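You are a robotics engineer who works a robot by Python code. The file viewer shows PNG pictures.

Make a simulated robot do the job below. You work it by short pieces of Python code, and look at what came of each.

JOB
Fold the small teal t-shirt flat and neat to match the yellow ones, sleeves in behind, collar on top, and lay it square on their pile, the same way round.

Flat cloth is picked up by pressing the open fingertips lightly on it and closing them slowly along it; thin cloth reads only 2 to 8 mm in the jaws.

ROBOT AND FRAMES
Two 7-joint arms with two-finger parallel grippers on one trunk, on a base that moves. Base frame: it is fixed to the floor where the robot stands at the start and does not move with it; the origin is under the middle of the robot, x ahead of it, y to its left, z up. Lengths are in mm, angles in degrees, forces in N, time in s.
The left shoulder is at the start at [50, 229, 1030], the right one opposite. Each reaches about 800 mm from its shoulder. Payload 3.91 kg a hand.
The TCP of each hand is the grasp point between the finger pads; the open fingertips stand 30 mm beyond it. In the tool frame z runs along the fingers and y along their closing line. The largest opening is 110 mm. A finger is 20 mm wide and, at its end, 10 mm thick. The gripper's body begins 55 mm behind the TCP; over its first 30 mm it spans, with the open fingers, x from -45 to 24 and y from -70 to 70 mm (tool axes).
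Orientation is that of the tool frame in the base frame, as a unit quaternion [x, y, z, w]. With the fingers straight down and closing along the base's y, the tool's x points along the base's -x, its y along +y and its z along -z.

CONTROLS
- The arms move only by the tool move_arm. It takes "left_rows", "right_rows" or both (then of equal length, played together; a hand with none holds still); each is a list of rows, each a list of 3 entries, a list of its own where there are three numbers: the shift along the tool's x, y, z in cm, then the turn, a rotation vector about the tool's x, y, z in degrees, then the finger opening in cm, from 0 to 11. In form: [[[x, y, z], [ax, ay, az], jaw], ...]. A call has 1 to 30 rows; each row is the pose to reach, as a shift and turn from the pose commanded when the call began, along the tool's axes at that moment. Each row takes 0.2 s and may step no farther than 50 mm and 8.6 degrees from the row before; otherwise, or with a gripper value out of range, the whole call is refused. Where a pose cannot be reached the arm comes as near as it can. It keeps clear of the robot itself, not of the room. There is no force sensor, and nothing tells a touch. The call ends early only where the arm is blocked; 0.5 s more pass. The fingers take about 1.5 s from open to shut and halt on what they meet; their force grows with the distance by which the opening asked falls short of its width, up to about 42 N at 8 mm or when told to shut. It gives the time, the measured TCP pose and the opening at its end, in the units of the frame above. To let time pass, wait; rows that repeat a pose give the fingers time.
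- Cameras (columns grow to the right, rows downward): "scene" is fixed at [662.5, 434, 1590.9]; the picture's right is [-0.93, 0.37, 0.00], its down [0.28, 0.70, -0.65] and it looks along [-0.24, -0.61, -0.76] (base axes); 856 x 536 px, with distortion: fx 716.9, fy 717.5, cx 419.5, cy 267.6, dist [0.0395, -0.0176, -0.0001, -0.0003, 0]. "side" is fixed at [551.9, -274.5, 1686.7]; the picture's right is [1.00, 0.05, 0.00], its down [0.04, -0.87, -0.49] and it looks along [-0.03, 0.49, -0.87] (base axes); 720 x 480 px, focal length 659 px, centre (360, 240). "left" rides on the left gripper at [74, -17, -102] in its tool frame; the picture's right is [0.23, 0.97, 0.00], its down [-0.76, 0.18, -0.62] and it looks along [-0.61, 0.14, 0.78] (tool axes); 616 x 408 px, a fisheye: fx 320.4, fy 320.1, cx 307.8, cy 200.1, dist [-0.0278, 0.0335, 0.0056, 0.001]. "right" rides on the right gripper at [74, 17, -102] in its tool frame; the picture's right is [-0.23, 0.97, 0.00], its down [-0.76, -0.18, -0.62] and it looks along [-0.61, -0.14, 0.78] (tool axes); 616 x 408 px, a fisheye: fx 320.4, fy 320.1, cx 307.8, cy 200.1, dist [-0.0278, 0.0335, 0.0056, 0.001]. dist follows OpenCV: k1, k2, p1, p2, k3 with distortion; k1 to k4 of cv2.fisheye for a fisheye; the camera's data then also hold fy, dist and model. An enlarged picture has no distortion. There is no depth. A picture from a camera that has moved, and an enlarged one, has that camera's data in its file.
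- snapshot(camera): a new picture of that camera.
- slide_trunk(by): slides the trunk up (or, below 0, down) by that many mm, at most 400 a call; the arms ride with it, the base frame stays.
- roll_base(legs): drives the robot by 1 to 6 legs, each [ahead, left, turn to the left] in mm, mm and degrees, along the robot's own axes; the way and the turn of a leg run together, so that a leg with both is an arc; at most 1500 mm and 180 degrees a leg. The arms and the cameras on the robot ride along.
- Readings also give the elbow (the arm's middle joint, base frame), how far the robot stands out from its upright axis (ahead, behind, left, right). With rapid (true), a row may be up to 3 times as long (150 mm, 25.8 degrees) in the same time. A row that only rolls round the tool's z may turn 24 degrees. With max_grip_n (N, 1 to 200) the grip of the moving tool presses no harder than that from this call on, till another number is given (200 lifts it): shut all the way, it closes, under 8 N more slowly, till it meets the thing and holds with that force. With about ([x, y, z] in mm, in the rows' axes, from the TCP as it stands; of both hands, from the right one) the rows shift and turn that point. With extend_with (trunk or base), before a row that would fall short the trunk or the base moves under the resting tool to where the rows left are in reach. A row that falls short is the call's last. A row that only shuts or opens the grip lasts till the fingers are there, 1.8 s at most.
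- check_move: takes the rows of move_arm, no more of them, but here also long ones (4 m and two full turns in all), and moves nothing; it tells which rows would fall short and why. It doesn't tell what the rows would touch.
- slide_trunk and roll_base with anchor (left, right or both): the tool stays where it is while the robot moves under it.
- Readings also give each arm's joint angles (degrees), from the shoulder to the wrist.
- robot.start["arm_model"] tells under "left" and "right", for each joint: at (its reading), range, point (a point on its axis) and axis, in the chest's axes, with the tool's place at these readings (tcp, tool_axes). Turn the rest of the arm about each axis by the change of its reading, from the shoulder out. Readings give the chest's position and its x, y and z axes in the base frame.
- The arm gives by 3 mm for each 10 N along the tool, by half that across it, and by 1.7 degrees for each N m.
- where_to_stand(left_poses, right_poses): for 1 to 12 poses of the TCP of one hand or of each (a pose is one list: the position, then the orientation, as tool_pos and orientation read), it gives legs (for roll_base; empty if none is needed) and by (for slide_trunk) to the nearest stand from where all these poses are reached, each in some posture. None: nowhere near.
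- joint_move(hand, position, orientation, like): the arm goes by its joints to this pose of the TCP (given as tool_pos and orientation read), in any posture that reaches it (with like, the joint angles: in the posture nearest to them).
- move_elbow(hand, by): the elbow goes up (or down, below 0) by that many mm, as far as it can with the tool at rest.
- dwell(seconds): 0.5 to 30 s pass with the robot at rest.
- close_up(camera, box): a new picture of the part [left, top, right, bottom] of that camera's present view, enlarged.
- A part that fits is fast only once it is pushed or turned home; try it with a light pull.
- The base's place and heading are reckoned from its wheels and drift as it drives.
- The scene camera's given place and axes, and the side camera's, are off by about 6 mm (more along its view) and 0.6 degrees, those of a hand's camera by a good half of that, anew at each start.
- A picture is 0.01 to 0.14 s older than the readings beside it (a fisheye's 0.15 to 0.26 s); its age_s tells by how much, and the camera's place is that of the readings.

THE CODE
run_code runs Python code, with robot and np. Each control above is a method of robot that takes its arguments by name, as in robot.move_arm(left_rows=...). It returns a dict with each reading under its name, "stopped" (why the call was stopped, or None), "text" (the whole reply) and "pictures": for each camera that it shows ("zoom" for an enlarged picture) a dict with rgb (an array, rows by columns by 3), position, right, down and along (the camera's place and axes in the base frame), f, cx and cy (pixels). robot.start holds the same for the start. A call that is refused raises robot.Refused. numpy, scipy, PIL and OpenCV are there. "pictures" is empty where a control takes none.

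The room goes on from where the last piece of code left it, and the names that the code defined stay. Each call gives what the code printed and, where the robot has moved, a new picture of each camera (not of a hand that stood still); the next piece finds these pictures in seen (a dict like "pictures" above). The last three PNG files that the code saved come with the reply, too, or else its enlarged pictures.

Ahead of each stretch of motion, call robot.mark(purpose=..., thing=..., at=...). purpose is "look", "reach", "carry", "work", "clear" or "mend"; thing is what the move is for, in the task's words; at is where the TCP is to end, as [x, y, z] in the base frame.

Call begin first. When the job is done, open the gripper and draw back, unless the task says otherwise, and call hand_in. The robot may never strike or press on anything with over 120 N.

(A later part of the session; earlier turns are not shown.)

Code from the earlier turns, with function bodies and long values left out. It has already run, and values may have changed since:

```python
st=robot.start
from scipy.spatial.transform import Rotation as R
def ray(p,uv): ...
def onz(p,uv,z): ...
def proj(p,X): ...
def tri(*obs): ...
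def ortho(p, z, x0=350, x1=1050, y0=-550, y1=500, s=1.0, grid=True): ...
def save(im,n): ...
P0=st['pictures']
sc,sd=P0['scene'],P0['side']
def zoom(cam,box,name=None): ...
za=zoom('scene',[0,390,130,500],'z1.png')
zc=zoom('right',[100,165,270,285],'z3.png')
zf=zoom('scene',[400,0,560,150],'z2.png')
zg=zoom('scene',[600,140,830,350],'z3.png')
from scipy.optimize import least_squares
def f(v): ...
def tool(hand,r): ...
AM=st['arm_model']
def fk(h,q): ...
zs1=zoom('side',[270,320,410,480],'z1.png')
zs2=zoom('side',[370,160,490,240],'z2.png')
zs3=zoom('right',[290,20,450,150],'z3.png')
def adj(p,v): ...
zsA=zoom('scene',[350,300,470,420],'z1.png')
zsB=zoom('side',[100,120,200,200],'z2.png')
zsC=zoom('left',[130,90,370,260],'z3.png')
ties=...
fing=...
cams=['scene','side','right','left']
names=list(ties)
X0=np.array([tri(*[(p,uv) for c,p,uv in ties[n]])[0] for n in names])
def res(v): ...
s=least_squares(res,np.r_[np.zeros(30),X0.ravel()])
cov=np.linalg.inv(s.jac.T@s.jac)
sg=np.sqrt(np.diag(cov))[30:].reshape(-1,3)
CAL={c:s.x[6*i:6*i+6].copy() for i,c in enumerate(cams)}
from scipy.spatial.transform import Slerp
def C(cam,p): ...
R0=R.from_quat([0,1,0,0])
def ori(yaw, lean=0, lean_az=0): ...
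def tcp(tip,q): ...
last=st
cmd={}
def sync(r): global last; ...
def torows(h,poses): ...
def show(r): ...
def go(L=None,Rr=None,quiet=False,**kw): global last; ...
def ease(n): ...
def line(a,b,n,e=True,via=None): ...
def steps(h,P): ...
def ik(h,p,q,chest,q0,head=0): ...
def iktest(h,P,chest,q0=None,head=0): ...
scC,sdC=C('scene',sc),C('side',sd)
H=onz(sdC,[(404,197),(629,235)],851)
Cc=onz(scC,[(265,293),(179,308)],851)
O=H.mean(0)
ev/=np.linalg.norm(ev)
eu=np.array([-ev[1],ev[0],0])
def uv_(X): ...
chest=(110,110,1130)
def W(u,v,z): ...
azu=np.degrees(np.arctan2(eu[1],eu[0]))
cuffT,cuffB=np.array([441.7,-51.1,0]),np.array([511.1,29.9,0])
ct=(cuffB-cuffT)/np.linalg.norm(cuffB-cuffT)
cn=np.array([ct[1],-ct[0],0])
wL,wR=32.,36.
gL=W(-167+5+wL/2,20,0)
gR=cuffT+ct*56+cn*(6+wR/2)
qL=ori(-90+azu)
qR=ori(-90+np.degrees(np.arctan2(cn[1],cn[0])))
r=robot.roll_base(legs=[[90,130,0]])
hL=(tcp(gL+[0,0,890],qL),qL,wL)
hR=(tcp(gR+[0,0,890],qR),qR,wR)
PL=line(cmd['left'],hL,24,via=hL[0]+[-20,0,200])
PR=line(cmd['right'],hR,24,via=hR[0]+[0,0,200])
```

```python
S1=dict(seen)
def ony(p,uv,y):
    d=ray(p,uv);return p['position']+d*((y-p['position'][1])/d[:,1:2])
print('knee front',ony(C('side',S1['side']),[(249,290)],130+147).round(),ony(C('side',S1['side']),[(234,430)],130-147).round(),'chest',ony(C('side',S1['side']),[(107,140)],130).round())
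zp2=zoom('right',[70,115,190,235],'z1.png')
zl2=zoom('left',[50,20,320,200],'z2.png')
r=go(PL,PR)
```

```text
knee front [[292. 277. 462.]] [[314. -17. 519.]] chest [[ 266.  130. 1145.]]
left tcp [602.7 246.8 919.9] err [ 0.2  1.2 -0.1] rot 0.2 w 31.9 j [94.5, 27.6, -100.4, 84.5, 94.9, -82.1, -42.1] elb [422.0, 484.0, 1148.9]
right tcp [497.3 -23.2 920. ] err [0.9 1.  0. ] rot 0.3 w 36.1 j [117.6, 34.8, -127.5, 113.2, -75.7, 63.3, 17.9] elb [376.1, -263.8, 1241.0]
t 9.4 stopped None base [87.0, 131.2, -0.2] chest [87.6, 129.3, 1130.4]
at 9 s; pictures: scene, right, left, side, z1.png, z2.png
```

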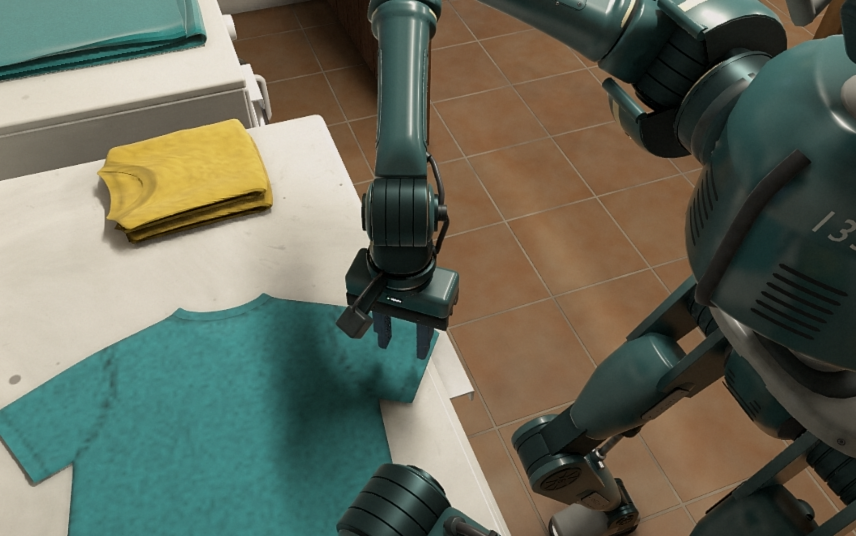

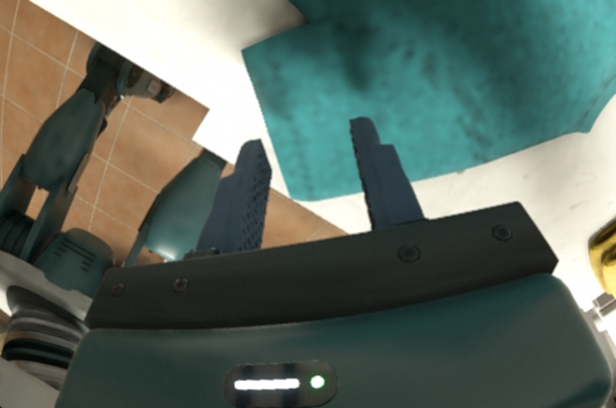

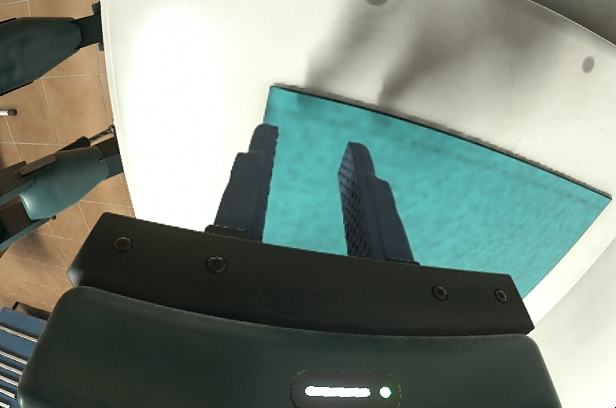

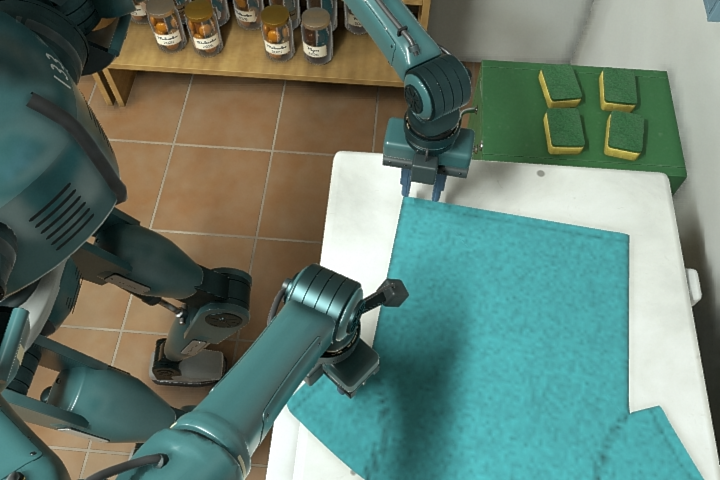

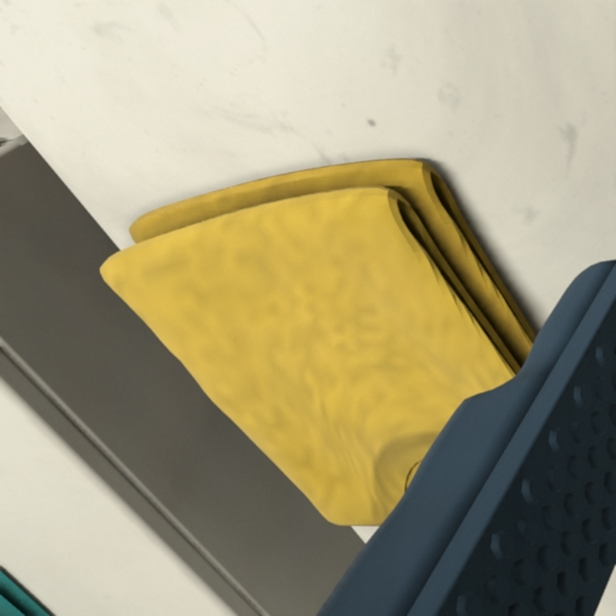

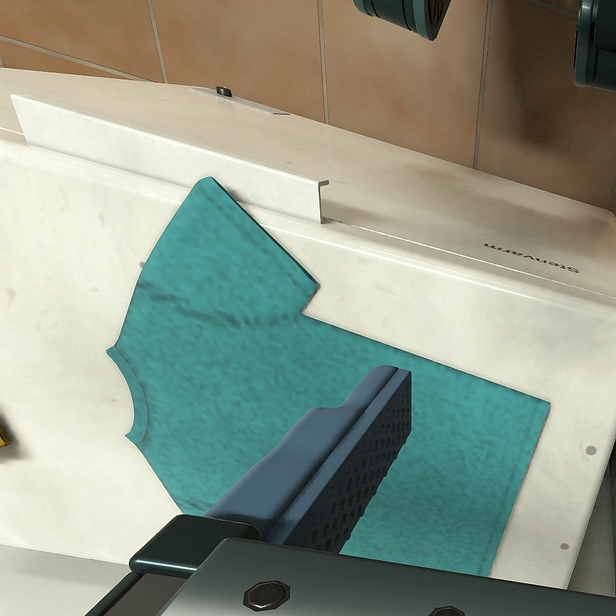

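```python
TC={h:(tool(h,st)[1].inv().apply(CAL[h][:3]),tool(h,st)[1].inv().apply(CAL[h][3:])) for h in('left','right')}
def C(cam,p,r=None):
    if cam in('scene','side'): return adj(p,CAL[cam])
    q=tool(cam,r or last)[1]
    return adj(p,np.r_[q.apply(TC[cam][0]),q.apply(TC[cam][1])])
S2=dict(seen);r2=last
zl3=zoom('left',[230,50,420,200],'z1.png')
zr3=zoom('right',[210,0,410,215],'z2.png')
for h,pts,ref in (('left',[(271,86),(611,198),(588,64)],[(583.7,267.8),(914.5,219.9),onz(sdC,[(541,173)],848)[0,:2]]),('right',[(242,50),(290,199),(307,22),(586,132)],[(511.1,29.9),(441.7,-51.1),(543.8,8.5),(628.8,-193.9)])):
    for z in (845,850,855):
        X=onz(C(h,S2[h]),pts,z);print(h,z,(X[:,:2]-np.array(ref)).round(1).tolist())
```

```text
left 845 [[-5.1, -5.3], [-3.6, -9.0], [-6.0, -6.7]]
left 850 [[-4.6, -3.6], [-12.5, -5.9], [-11.5, -6.6]]
left 855 [[-4.2, -2.0], [-21.4, -2.8], [-17.0, -6.5]]
right 845 [[-6.0, -0.0], [-7.7, -0.9], [-5.3, 1.1], [-0.3, -7.7]]
right 850 [[-4.6, -0.2], [-4.3, 1.2], [-4.9, 1.4], [-2.3, -1.5]]
right 855 [[-3.2, -0.5], [-0.9, 3.3], [-4.4, 1.8], [-4.4, 4.8]]
at 9 s; pictures: z1.png, z2.png
```

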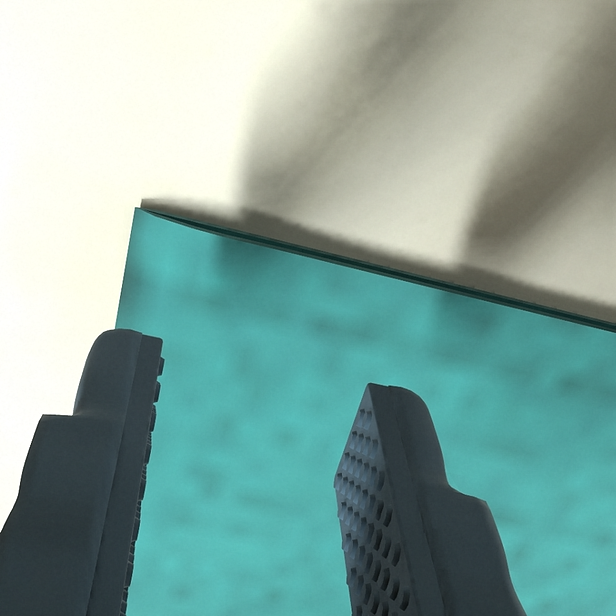

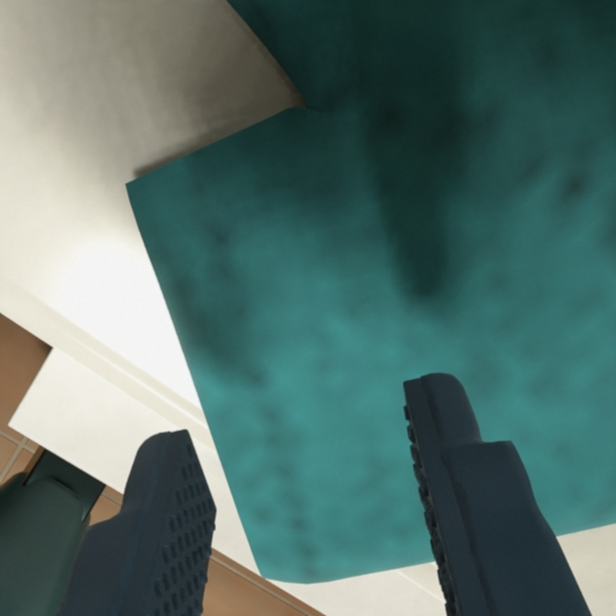

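```python
for h,zz,t in(('left',zl3,[(10,-16,30),(10,16,30),(-10,16,30)]),('right',zr3,[(10,-18,30),(-10,-18,30),(10,18,30)])):
    p,q=tool(h,last);print(h,proj(C(h,zz),p+q.apply(t)).round().tolist(),zz['f'])
gL2=gL+[-4.8,-4.5,0];gR2=gR+[-4,0.5,0]+ct*3
zt={'left':855.,'right':856.}
def at(g,z,q,w): return (tcp([g[0],g[1],z],q),q,w)
r=go(line(cmd['left'],at(gL2,zt['left'],qL,wL),6),line(cmd['right'],at(gR2,zt['right'],qR,wR),6))
e0={h:r[h+'_tool_pos'][2]-cmd[h][0][2] for h in zt}
done={h:False for h in zt}
for i in range(5):
    for h in zt:
        if not done[h]: zt[h]-=3
    r=go([at(gL2,zt['left'],qL,wL)],[at(gR2,zt['right'],qR,wR)],quiet=True)
    e={h:round(r[h+'_tool_pos'][2]-cmd[h][0][2]-e0[h],2) for h in zt};print(zt,e)
    for h in zt: done[h]=done[h] or e[h]>0.8
    if all(done.values()):break
show(r)
zoom('left',[230,80,420,230],'z1.png');zoom('right',[210,60,410,240],'z2.png');
```

```text
left [[171.0, 334.0], [369.0, 377.0], [333.0, 479.0]] 920.4
right [[207.0, 421.0], [236.0, 507.0], [393.0, 380.0]] 763.8
left tcp [598.  242.1 884.8] err [ 0.3  1.  -0.2] rot 0.2 w 31.9 j [91.1, 26.9, -101.6, 84.8, 92.2, -78.9, -40.8] elb [424.0, 481.1, 1131.0]
right tcp [495.3 -20.8 885.8] err [ 1.   0.6 -0.2] rot 0.3 w 36.1 j [111.3, 34.8, -126.4, 112.8, -81.7, 62.1, 20.7] elb [387.0, -263.9, 1214.9]
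t 11.0 stopped None base [87.0, 131.2, -0.2] chest [87.6, 129.3, 1129.9]
{'left': 852.0, 'right': 853.0} {'left': np.float64(0.2), 'right': np.float64(1.3)}
{'left': 849.0, 'right': 853.0} {'left': np.float64(2.2), 'right': np.float64(1.3)}
left tcp [597.9 241.7 881. ] err [0.2 0.6 2. ] rot 0.3 w 31.9 j [91.1, 26.7, -102.7, 84.6, 92.3, -77.7, -40.8] elb [424.0, 480.1, 1133.0]
right tcp [494.8 -20.6 884.1] err [0.5 0.8 1.1] rot 0.2 w 36.1 j [110.9, 34.6, -126.6, 112.7, -82.2, 61.7, 20.9] elb [388.1, -263.1, 1215.0]
t 11.8 stopped None base [87.0, 131.2, -0.2] chest [87.4, 129.5, 1131.3]
at 12 s; pictures: scene, right, left, side, z1.png, z2.png
```

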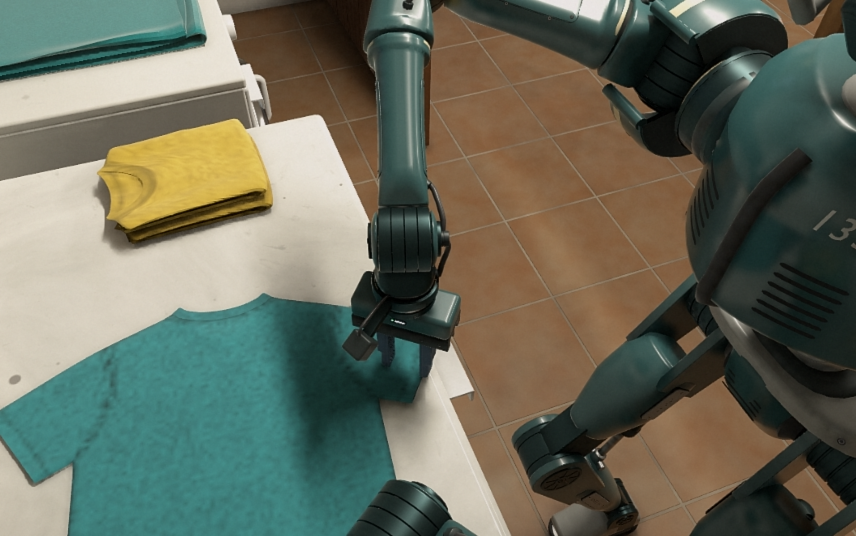

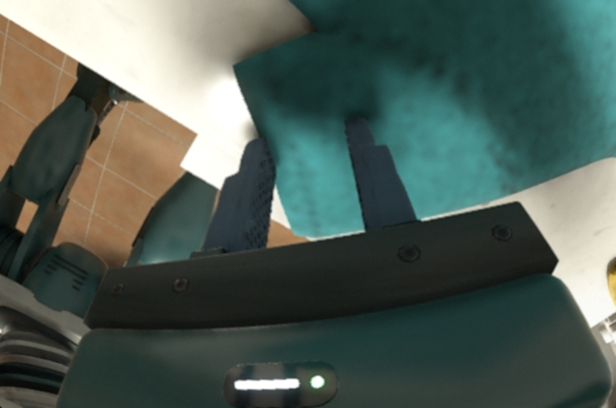

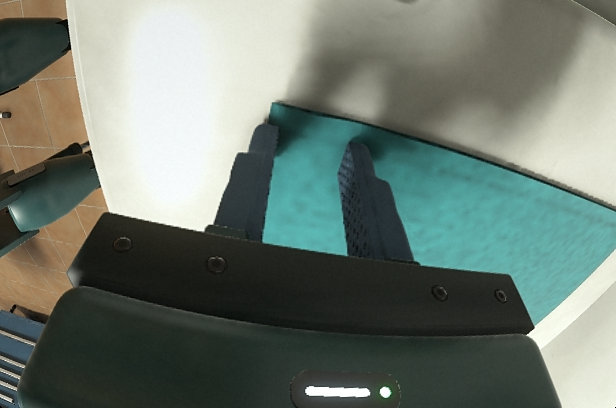

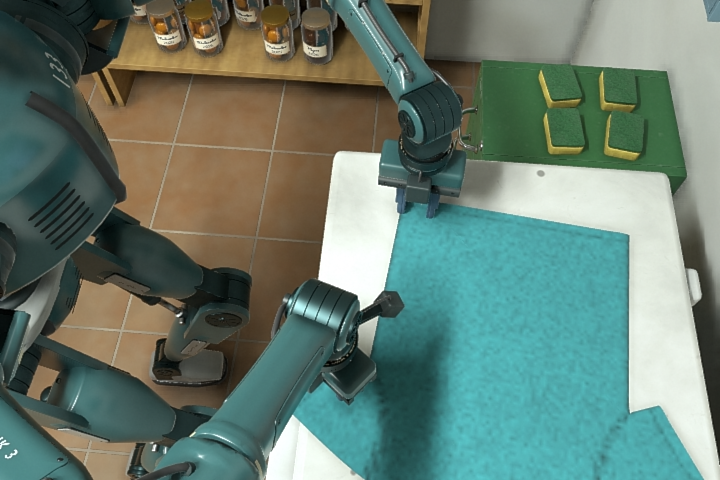

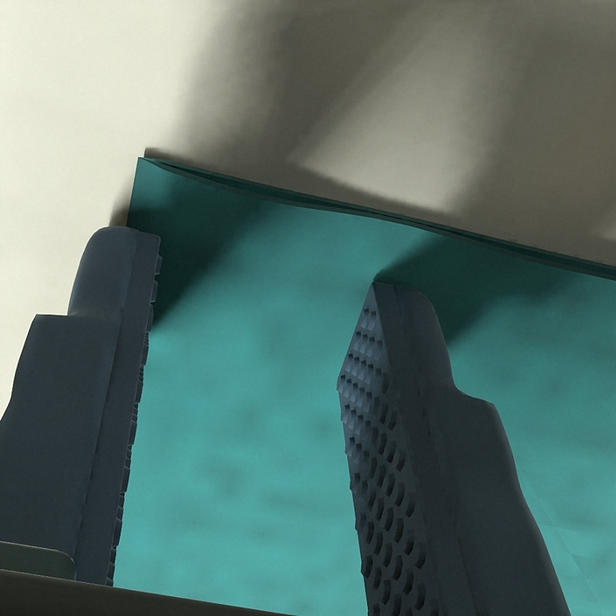

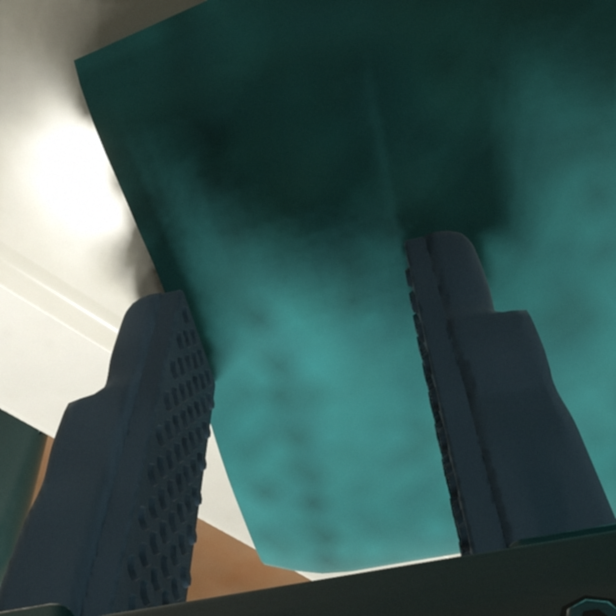

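```python
robot.mark(purpose='work',thing='pinch the near hem corner and sleeve of the teal t-shirt',at=[float(gR2[0]),float(gR2[1]),882])
n=8
PL=[at(gL2,849,qL,wL*(1-(i+1)/n)) for i in range(n)];PR=[at(gR2,852,qR,wR*(1-(i+1)/n)) for i in range(n)]
r=go(PL+PL[-1:],PR+PR[-1:])
zoom('left',[210,60,420,230],'z1.png');zoom('right',[210,40,410,240],'z2.png');
```

```text
left tcp [598.1 241.1 881.1] err [ 0.4 -0.   2.1] rot 0.4 w 3.4 j [91.2, 26.6, -102.8, 84.8, 91.9, -77.7, -40.5] elb [424.2, 478.9, 1132.9]
right tcp [494.6 -19.7 884. ] err [0.3 1.7 2. ] rot 0.2 w 3.0 j [110.8, 34.6, -126.5, 112.8, -82.4, 61.7, 21.2] elb [388.1, -262.9, 1213.8]
t 15.4 stopped None base [87.0, 131.2, -0.2] chest [87.3, 129.4, 1131.2]
at 15 s; pictures: scene, right, left, side, z1.png, z2.png
```

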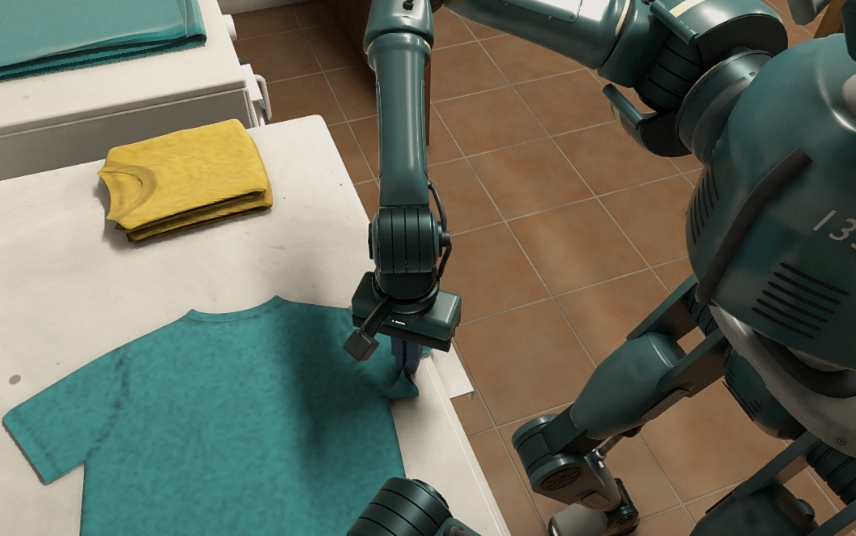

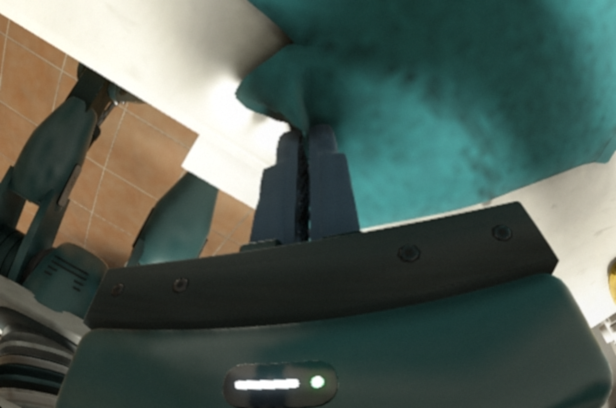

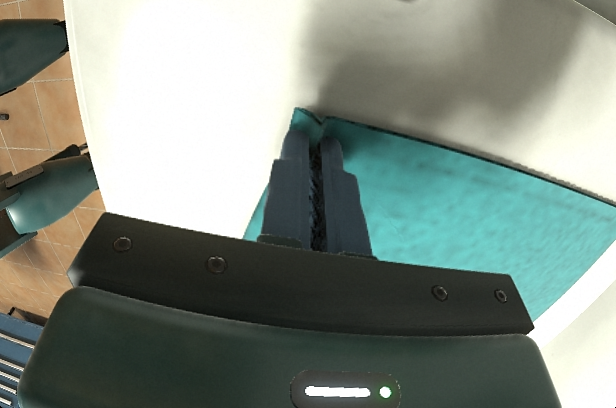

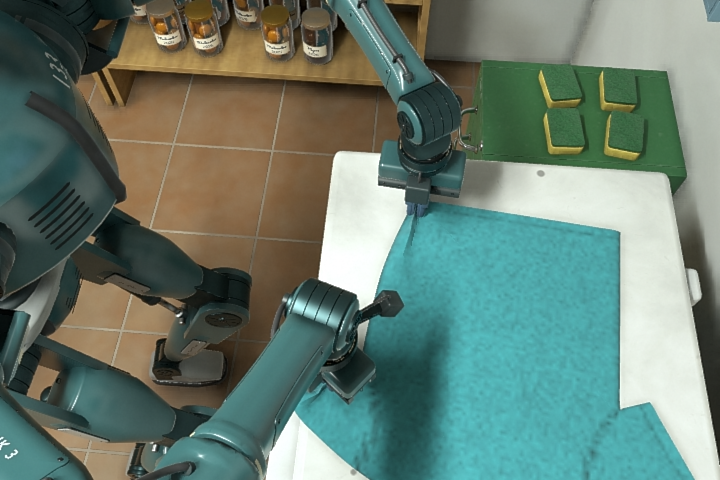

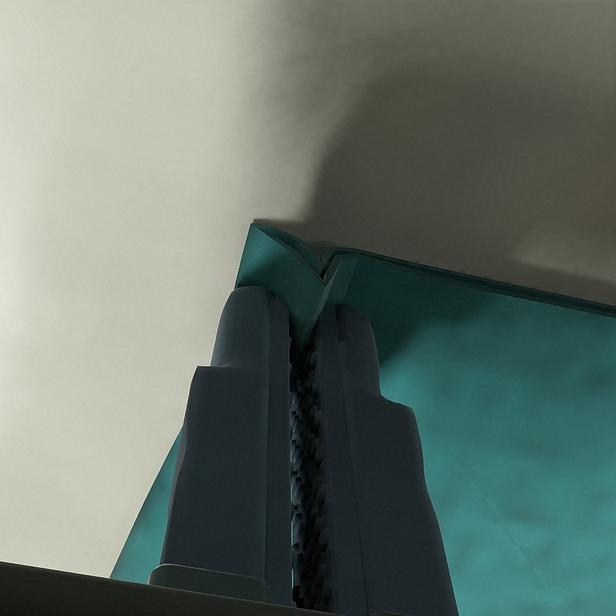

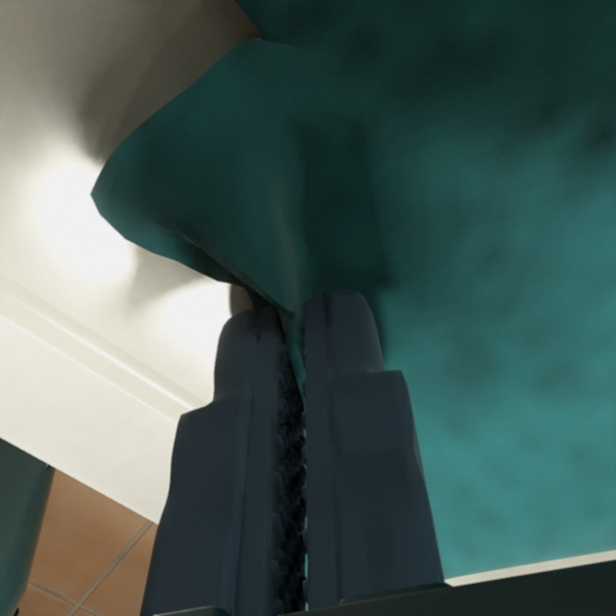

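```python
MAT={'fh':(166.4,-0.6),'fap':(170.4,262.7),'fsb':(206.1,247.4),'cn':(-54.6,451.3),'cf':(54.6,452.2),'nh':(-166.4,0.6)}
def fit(obs):
    A=np.array([MAT[k] for k in obs]);B=np.array([np.ravel(obs[k])[:2] for k in obs])
    def f(v):
        a=np.radians(v[2]);u=np.array([np.cos(a),np.sin(a)]);w=np.array([u[1],-u[0]])
        return (v[:2]+A[:,:1]*u+A[:,1:]*w-B).ravel()
    s=least_squares(f,[700,250,0]);print('pose',s.x.round(1),s.fun.round(1));return s.x
def SD(uv,z=851): return onz(C('side',sd),uv,z)
def SC(uv,z=851): return onz(C('scene',sc),uv,z)
ps=fit({'fh':SD((620,232)),'fap':SD((620,409)),'fsb':SD((651,402)),'cn':SC((277,295)),'cf':SC((191,309))})
def tip(h): p,q,_=cmd[h];return p+q.apply([0,0,30.])
Rt=R.from_euler('z',-ps[2],degrees=True);O1=np.r_[ps[:2],0];O2=np.array([608,ps[1]+4,0])
tl=Rt.apply(tip('left')-O1)+O2;tr=Rt.apply(tip('right')-O1)+O2
print(tip('left'),tl,tip('right'),tr)
aL=at(tl,868,Rt*qL,0);aR=at(tr,872,Rt*qR,0)
PL=line(cmd['left'],aL,14,via=cmd['left'][0]+[-15,0,22]);PR=line(cmd['right'],aR,14,via=cmd['right'][0]+[-10,0,22])
c=robot.check_move(left_rows=torows('left',PL),right_rows=torows('right',PR))['text'];print(c)
if c.startswith('every'):
    robot.mark(purpose='work',thing='draw the teal t-shirt nearer and square, for folding',at=aR[0].tolist())
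    r=go(PL,PR)
```

```text
pose [739.7 250.3  -9. ] [ 2.1  0.7  0.6  1.7 -2.6  0.  -0.1 -1.6 -0.  -0.8]
[597.70701098 241.13523927 849.        ] [469.13834593 223.10112963 849.        ] [494.31291439 -21.41133911 852.        ] [407.94695272 -52.35605111 852.        ]
every row is in reach
left tcp [469.6 223.6 897.7] err [ 0.5  0.5 -0.3] rot 0.2 w 3.4 j [94.8, 33.4, -103.4, 115.4, 88.9, -78.4, -8.0] elb [407.0, 512.0, 1147.9]
right tcp [408.9 -51.1 902.4] err [1.  1.3 0.4] rot 0.2 w 3.0 j [115.0, 47.7, -126.2, 133.4, -89.2, 66.4, 22.0] elb [342.0, -317.9, 1212.9]
t 18.7 stopped None base [87.0, 131.2, -0.2] chest [87.6, 129.3, 1129.9]
at 19 s; pictures: scene, right, left, side
```

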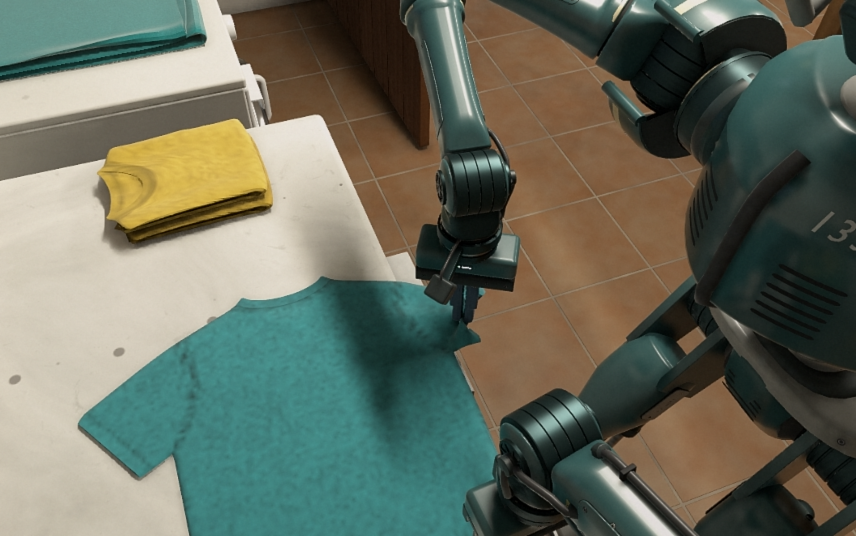

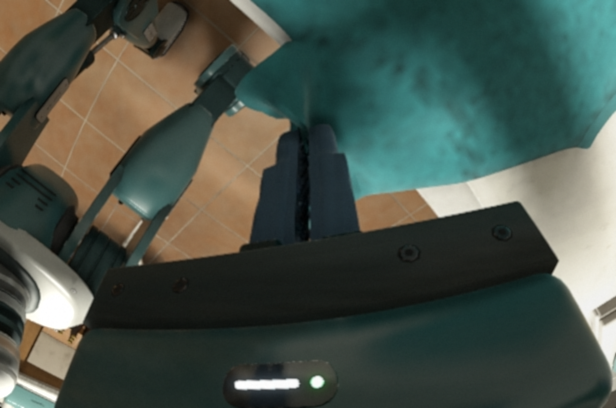

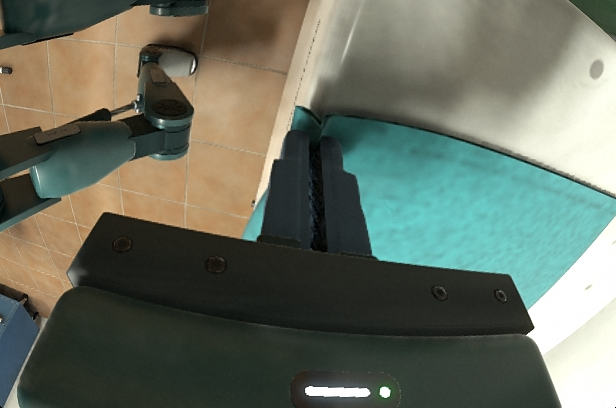

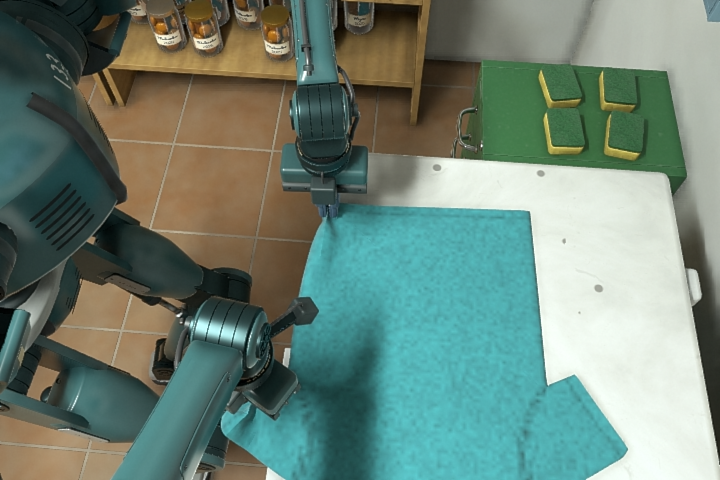

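```python
MAT['fst']=(262.9,337.8)
ps=fit({'fh':SD((529,210)),'fap':SD((547,386)),'fsb':SD((577,375)),'cn':SC((323,276)),'cf':SC((242,298)),'fst':SD((628,451))})
OFF={'left':np.array([-4.8,-4.5,0]),'right':np.array([-4,0.5,0])}   # told minus fixed-camera frame
ZT={'left':850.,'right':853.}
def foldpose(s,x0,y0,xf,zt,yaw0,yaw1,lean1,laz,h0=18,h1=16,lean0=0):
    r=xf-x0;c=np.cos(np.pi*s)
    h=abs(r)*(0.6*np.sin(np.pi*s)+0.4*(1-abs(c)))+(h0*(1-2*s)**2+6*(1-(1-2*s)**2) if s<.5 else h1*(1-2*s)**2+6*(1-(1-2*s)**2))
    lean=lean1*np.clip((s-0.25)/0.65,0,1)
    q=ori(yaw0+(yaw1-yaw0)*s,lean,laz)
    return (tcp([xf-r*c,y0,zt+h],q),q,0)
xf=ps[0]-90
tl,tr=tip('left'),tip('right')
yR=-90+np.degrees(np.arctan2(cn[1],cn[0]))+9.0;print(yR)
fL=lambda s:foldpose(s,tl[0],tl[1],xf+OFF['left'][0],ZT['left'],-89.5,-90,30,180)
fR=lambda s:foldpose(s,tr[0],tr[1],xf+OFF['right'][0],ZT['right'],yR,-180-yR,25,200)
ss=np.linspace(0,1,25)[1:]
PL=[fL(s) for s in ss];PR=[fR(s) for s in ss];print(steps('left',PL),steps('right',PR),PL[-1][0],PR[-1][0])
c=robot.check_move(left_rows=torows('left',PL),right_rows=torows('right',PR))['text'];print(c)
if c.startswith('every'):
    robot.mark(purpose='work',thing='fold the near side and sleeve of the teal t-shirt in',at=PR[-1][0].tolist())
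    r=go(PL[:18],PR[:18])
```

```text
pose [ 6.092e+02  2.542e+02 -6.000e-01] [ 3.8 -1.9  0.6  2.2 -3.8  0.3 -0.3 -2.5  0.3 -1.1 -0.6  2.9]
-121.58964205628715
(np.float64(7.4), np.float64(1.9)) (np.float64(16.2), np.float64(3.1)) [574.58028525 223.10112963 891.98076211] [634.28561632 -48.01973236 896.18923361]
every row is in reach
left tcp [557.8 223.6 910.7] err [-0.3  0.5  0.1] rot 0.2 w 3.4 j [90.4, 20.3, -99.3, 73.0, 111.2, -95.5, -38.0] elb [436.1, 447.1, 1128.9]
right tcp [600.3 -47.7 947.8] err [ 0.   1.3 -0.1] rot 0.3 w 3.0 j [103.1, 22.9, -114.5, 68.7, -64.9, 94.9, -65.3] elb [424.0, -203.9, 1189.1]
t 22.8 stopped None base [87.0, 131.2, -0.2] chest [87.7, 129.4, 1130.7]
at 23 s; pictures: scene, right, left, side
```

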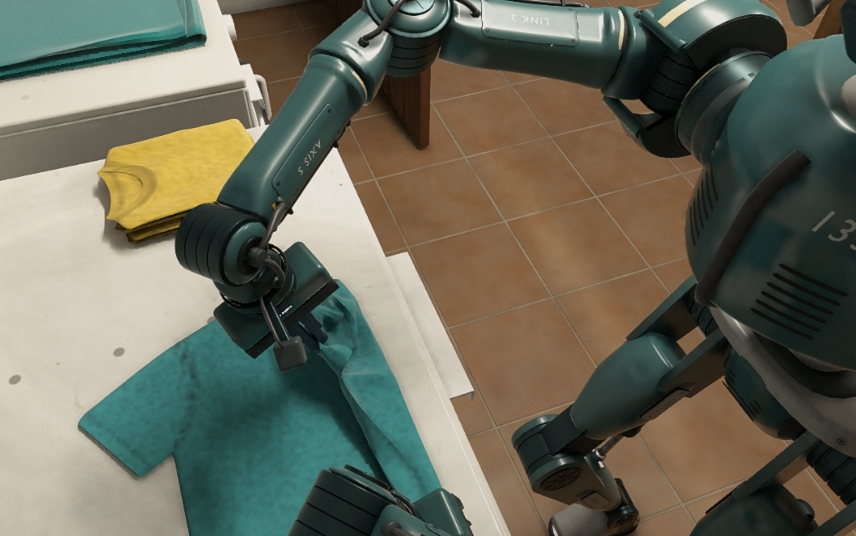

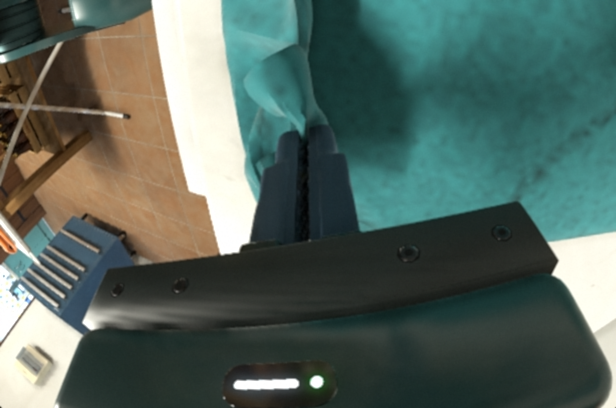

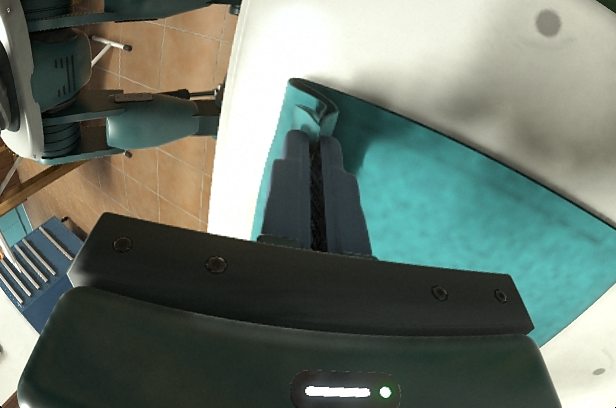

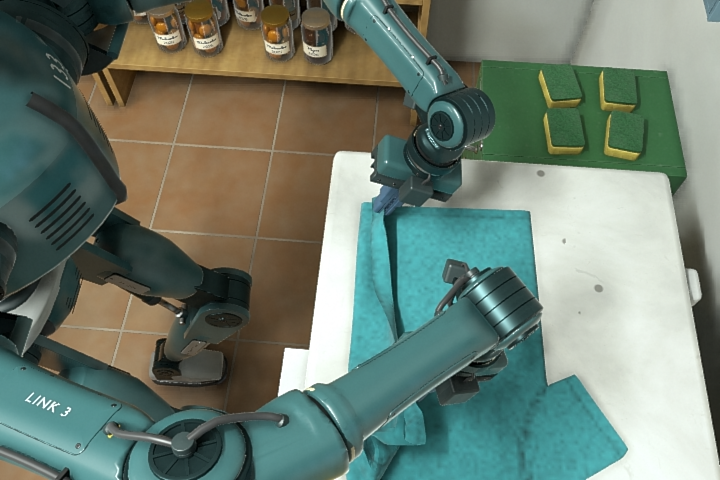

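```python
z1=zoom('scene',[270,250,470,520],'z1.png');z2=zoom('side',[300,180,500,480],'z2.png');z3=zoom('left',[240,50,400,170],'z3.png')
print(SD([(361,203),(355,290),(349,365)],857).round(),SC([(340,280),(392,372),(440,488)],857).round())
```

```text
[[521. 250. 857.]
 [521. 107. 857.]
 [519.  -0. 857.]] [[ 532. -174.  857.]
 [ 519.  -15.  857.]
 [ 522.  139.  857.]]
at 28 s; pictures: z1.png, z2.png, z3.png
```

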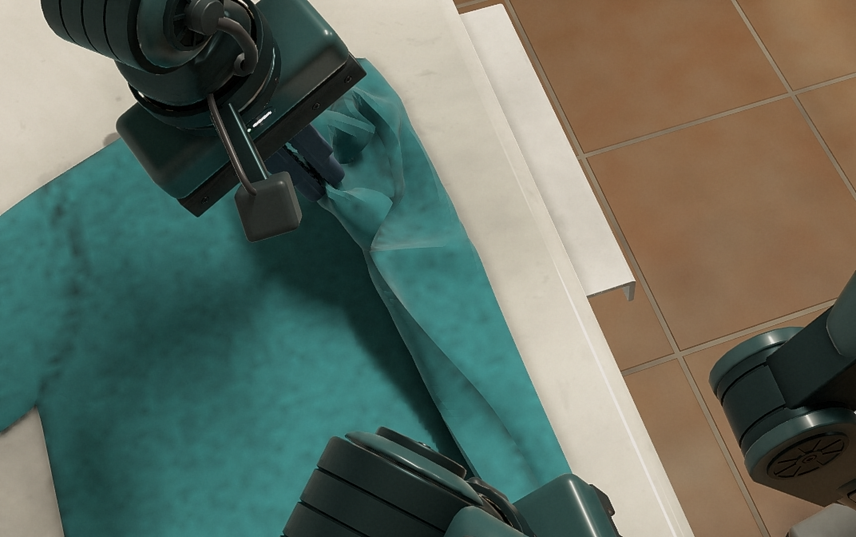

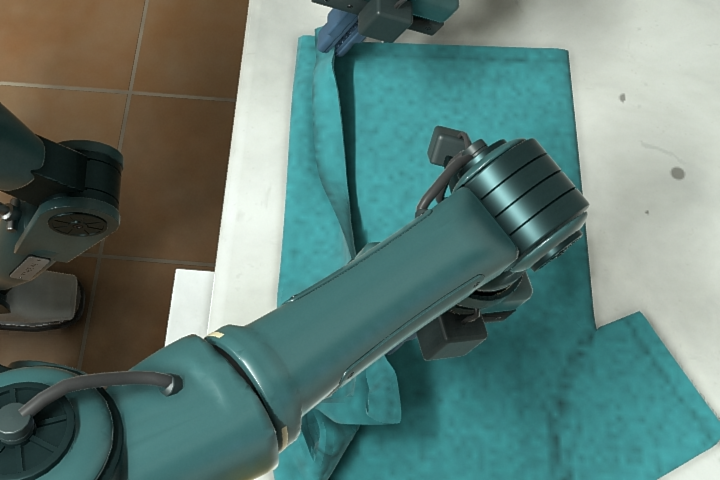

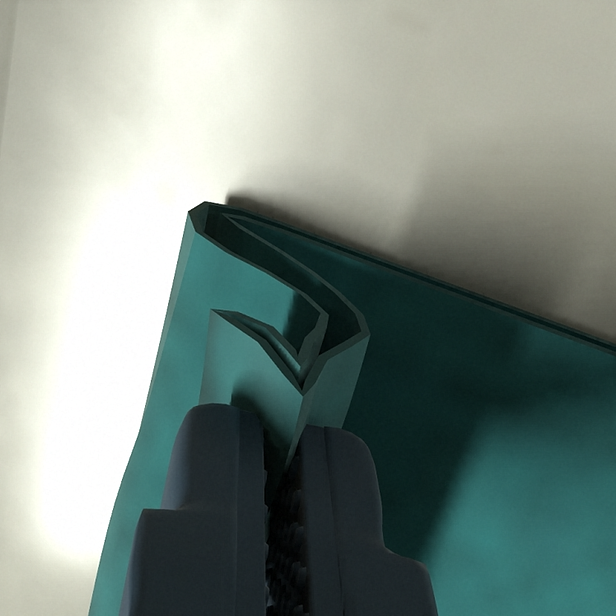

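```python
r=go(PL[18:],PR[18:])
z1=zoom('scene',[220,250,470,520],'z1.png');z2=zoom('side',[300,180,500,480],'z2.png');z3=zoom('left',[240,50,400,170],'z3.png')
```

```text
left tcp [575.5 223.5 892.2] err [0.9 0.4 0.2] rot 0.2 w 3.4 j [86.6, 13.8, -99.3, 57.2, 113.4, -101.7, -46.2] elb [442.9, 412.9, 1109.1]
right tcp [634.6 -47.  896.3] err [0.3 1.  0.1] rot 0.3 w 3.0 j [92.6, 11.4, -114.4, 43.4, -66.9, 100.4, -93.1] elb [445.0, -144.0, 1136.0]
t 30.1 stopped None base [87.0, 131.2, -0.2] chest [87.7, 129.2, 1130.7]
at 32 s; pictures: scene, right, left, side, z1.png, z2.png, z3.png
```

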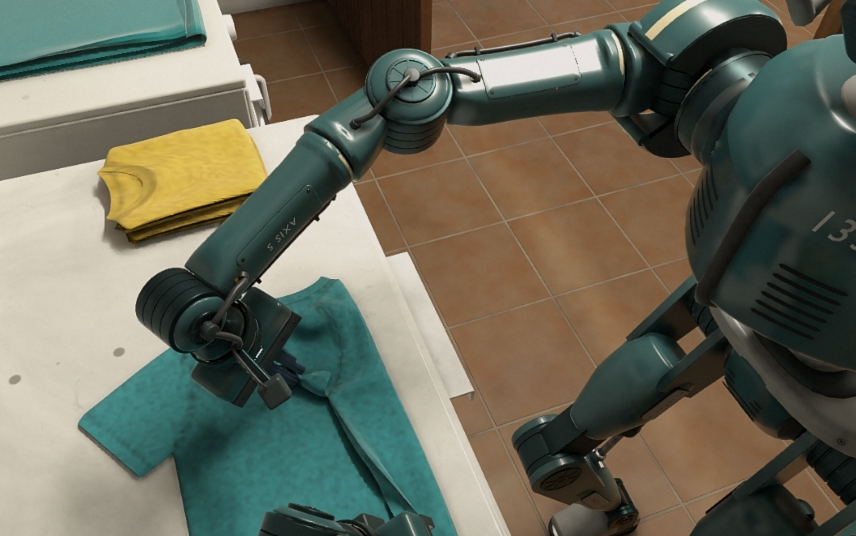

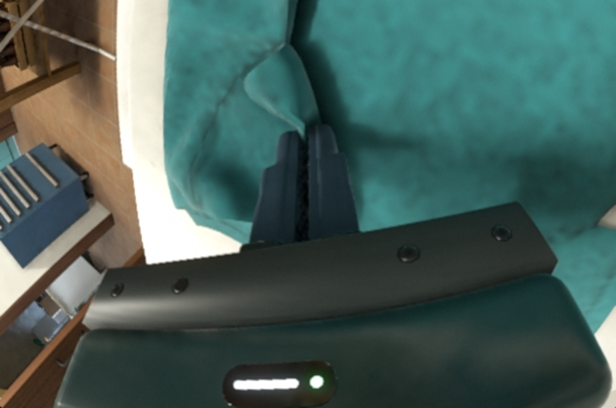

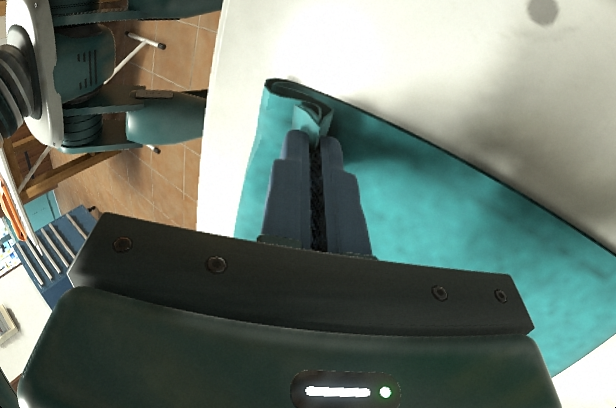

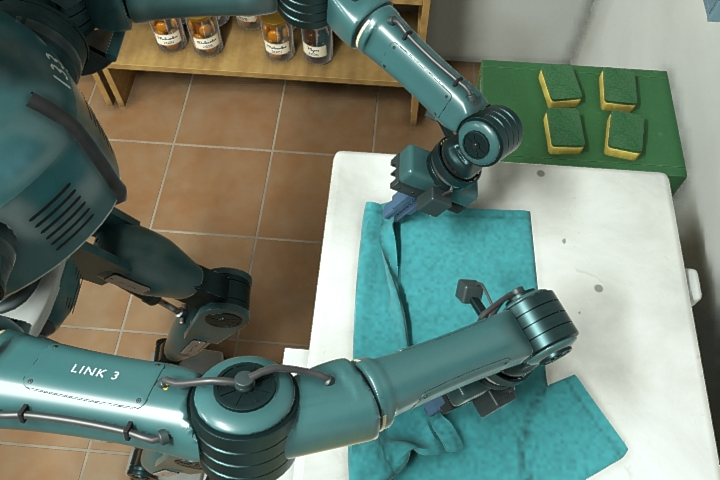

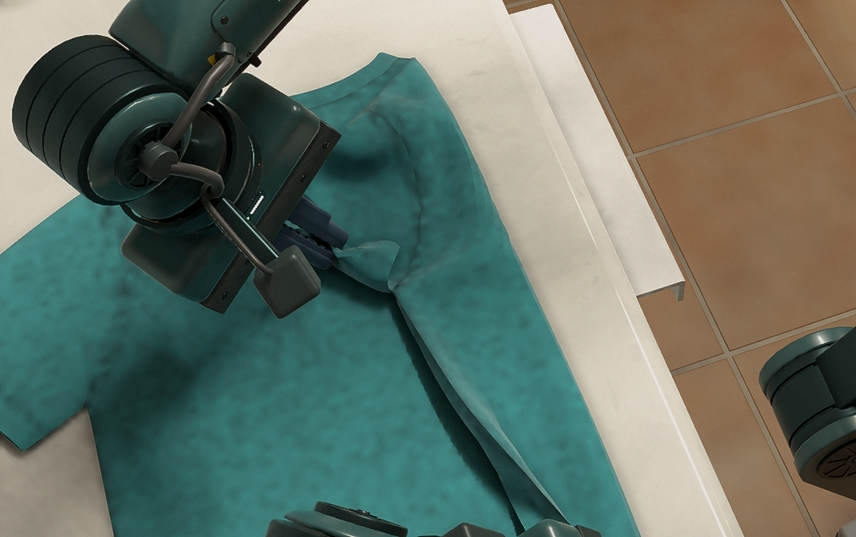

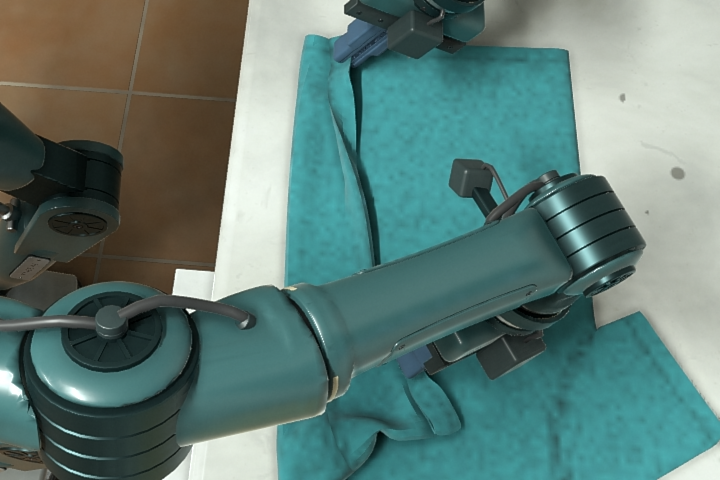

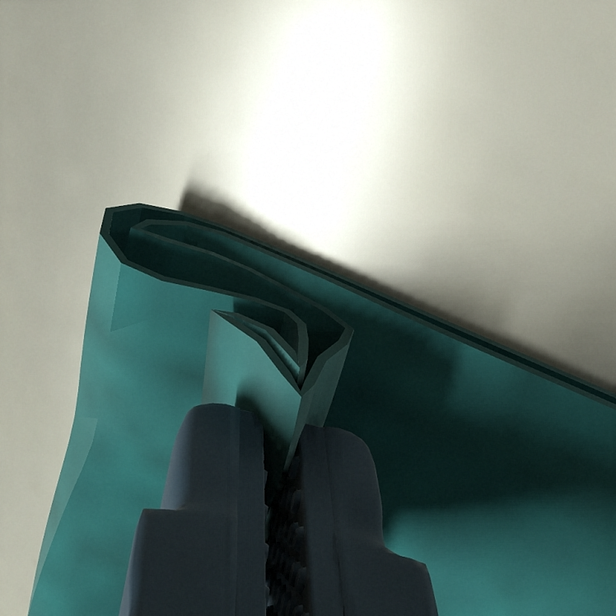

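```python
def release(h,d,w,q_end,up=70,out=45,n=9,w2=None,sh=7,rise=4):
    p,q,_=cmd[h];t=tip(h);d=np.array(d,float)
    a=(tcp(t+d*sh+[0,0,rise],q),q,w)
    b=(tcp(t+d*out+[0,0,up],q_end),q_end,w2 or w)
    return line(cmd[h],a,4,e=False)+line(a,b,n,via=a[0]+d*out*0.5+[0,0,up*0.3])
PL=release('left',[1,0,0],24,ori(-90),up=90,w2=32);PR=release('right',[0.9,0.3,0],24,ori(-60),up=110,w2=36)
c=robot.check_move(left_rows=torows('left',PL),right_rows=torows('right',PR))['text'];print(c,steps('left',PL),steps('right',PR))
if c.startswith('every'):
    robot.mark(purpose='clear',thing='near side of the teal t-shirt',at=PR[-1][0].tolist())
    r=go(PL,PR)
    z1=zoom('scene',[170,250,470,536],'z1.png');z2=zoom('side',[300,180,560,480],'z2.png')
```

```text
every row is in reach (np.float64(14.4), np.float64(4.4)) (np.float64(17.3), np.float64(3.7))
left tcp [605. 224. 986.] err [0.4 0.9 0. ] rot 0.2 w 32.3 j [100.8, 23.9, -97.8, 81.6, 100.3, -88.0, -33.1] elb [424.8, 465.1, 1181.9]
right tcp [ 663.7  -37.6 1008.7] err [ 0.8  1.3 -0.3] rot 0.3 w 39.1 j [108.3, 23.5, -110.6, 65.5, -69.5, 85.7, -82.0] elb [416.0, -207.0, 1214.9]
t 35.4 stopped None base [87.0, 131.2, -0.2] chest [87.8, 129.4, 1130.7]
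at 35 s; pictures: scene, right, left, side, z1.png, z2.png
```

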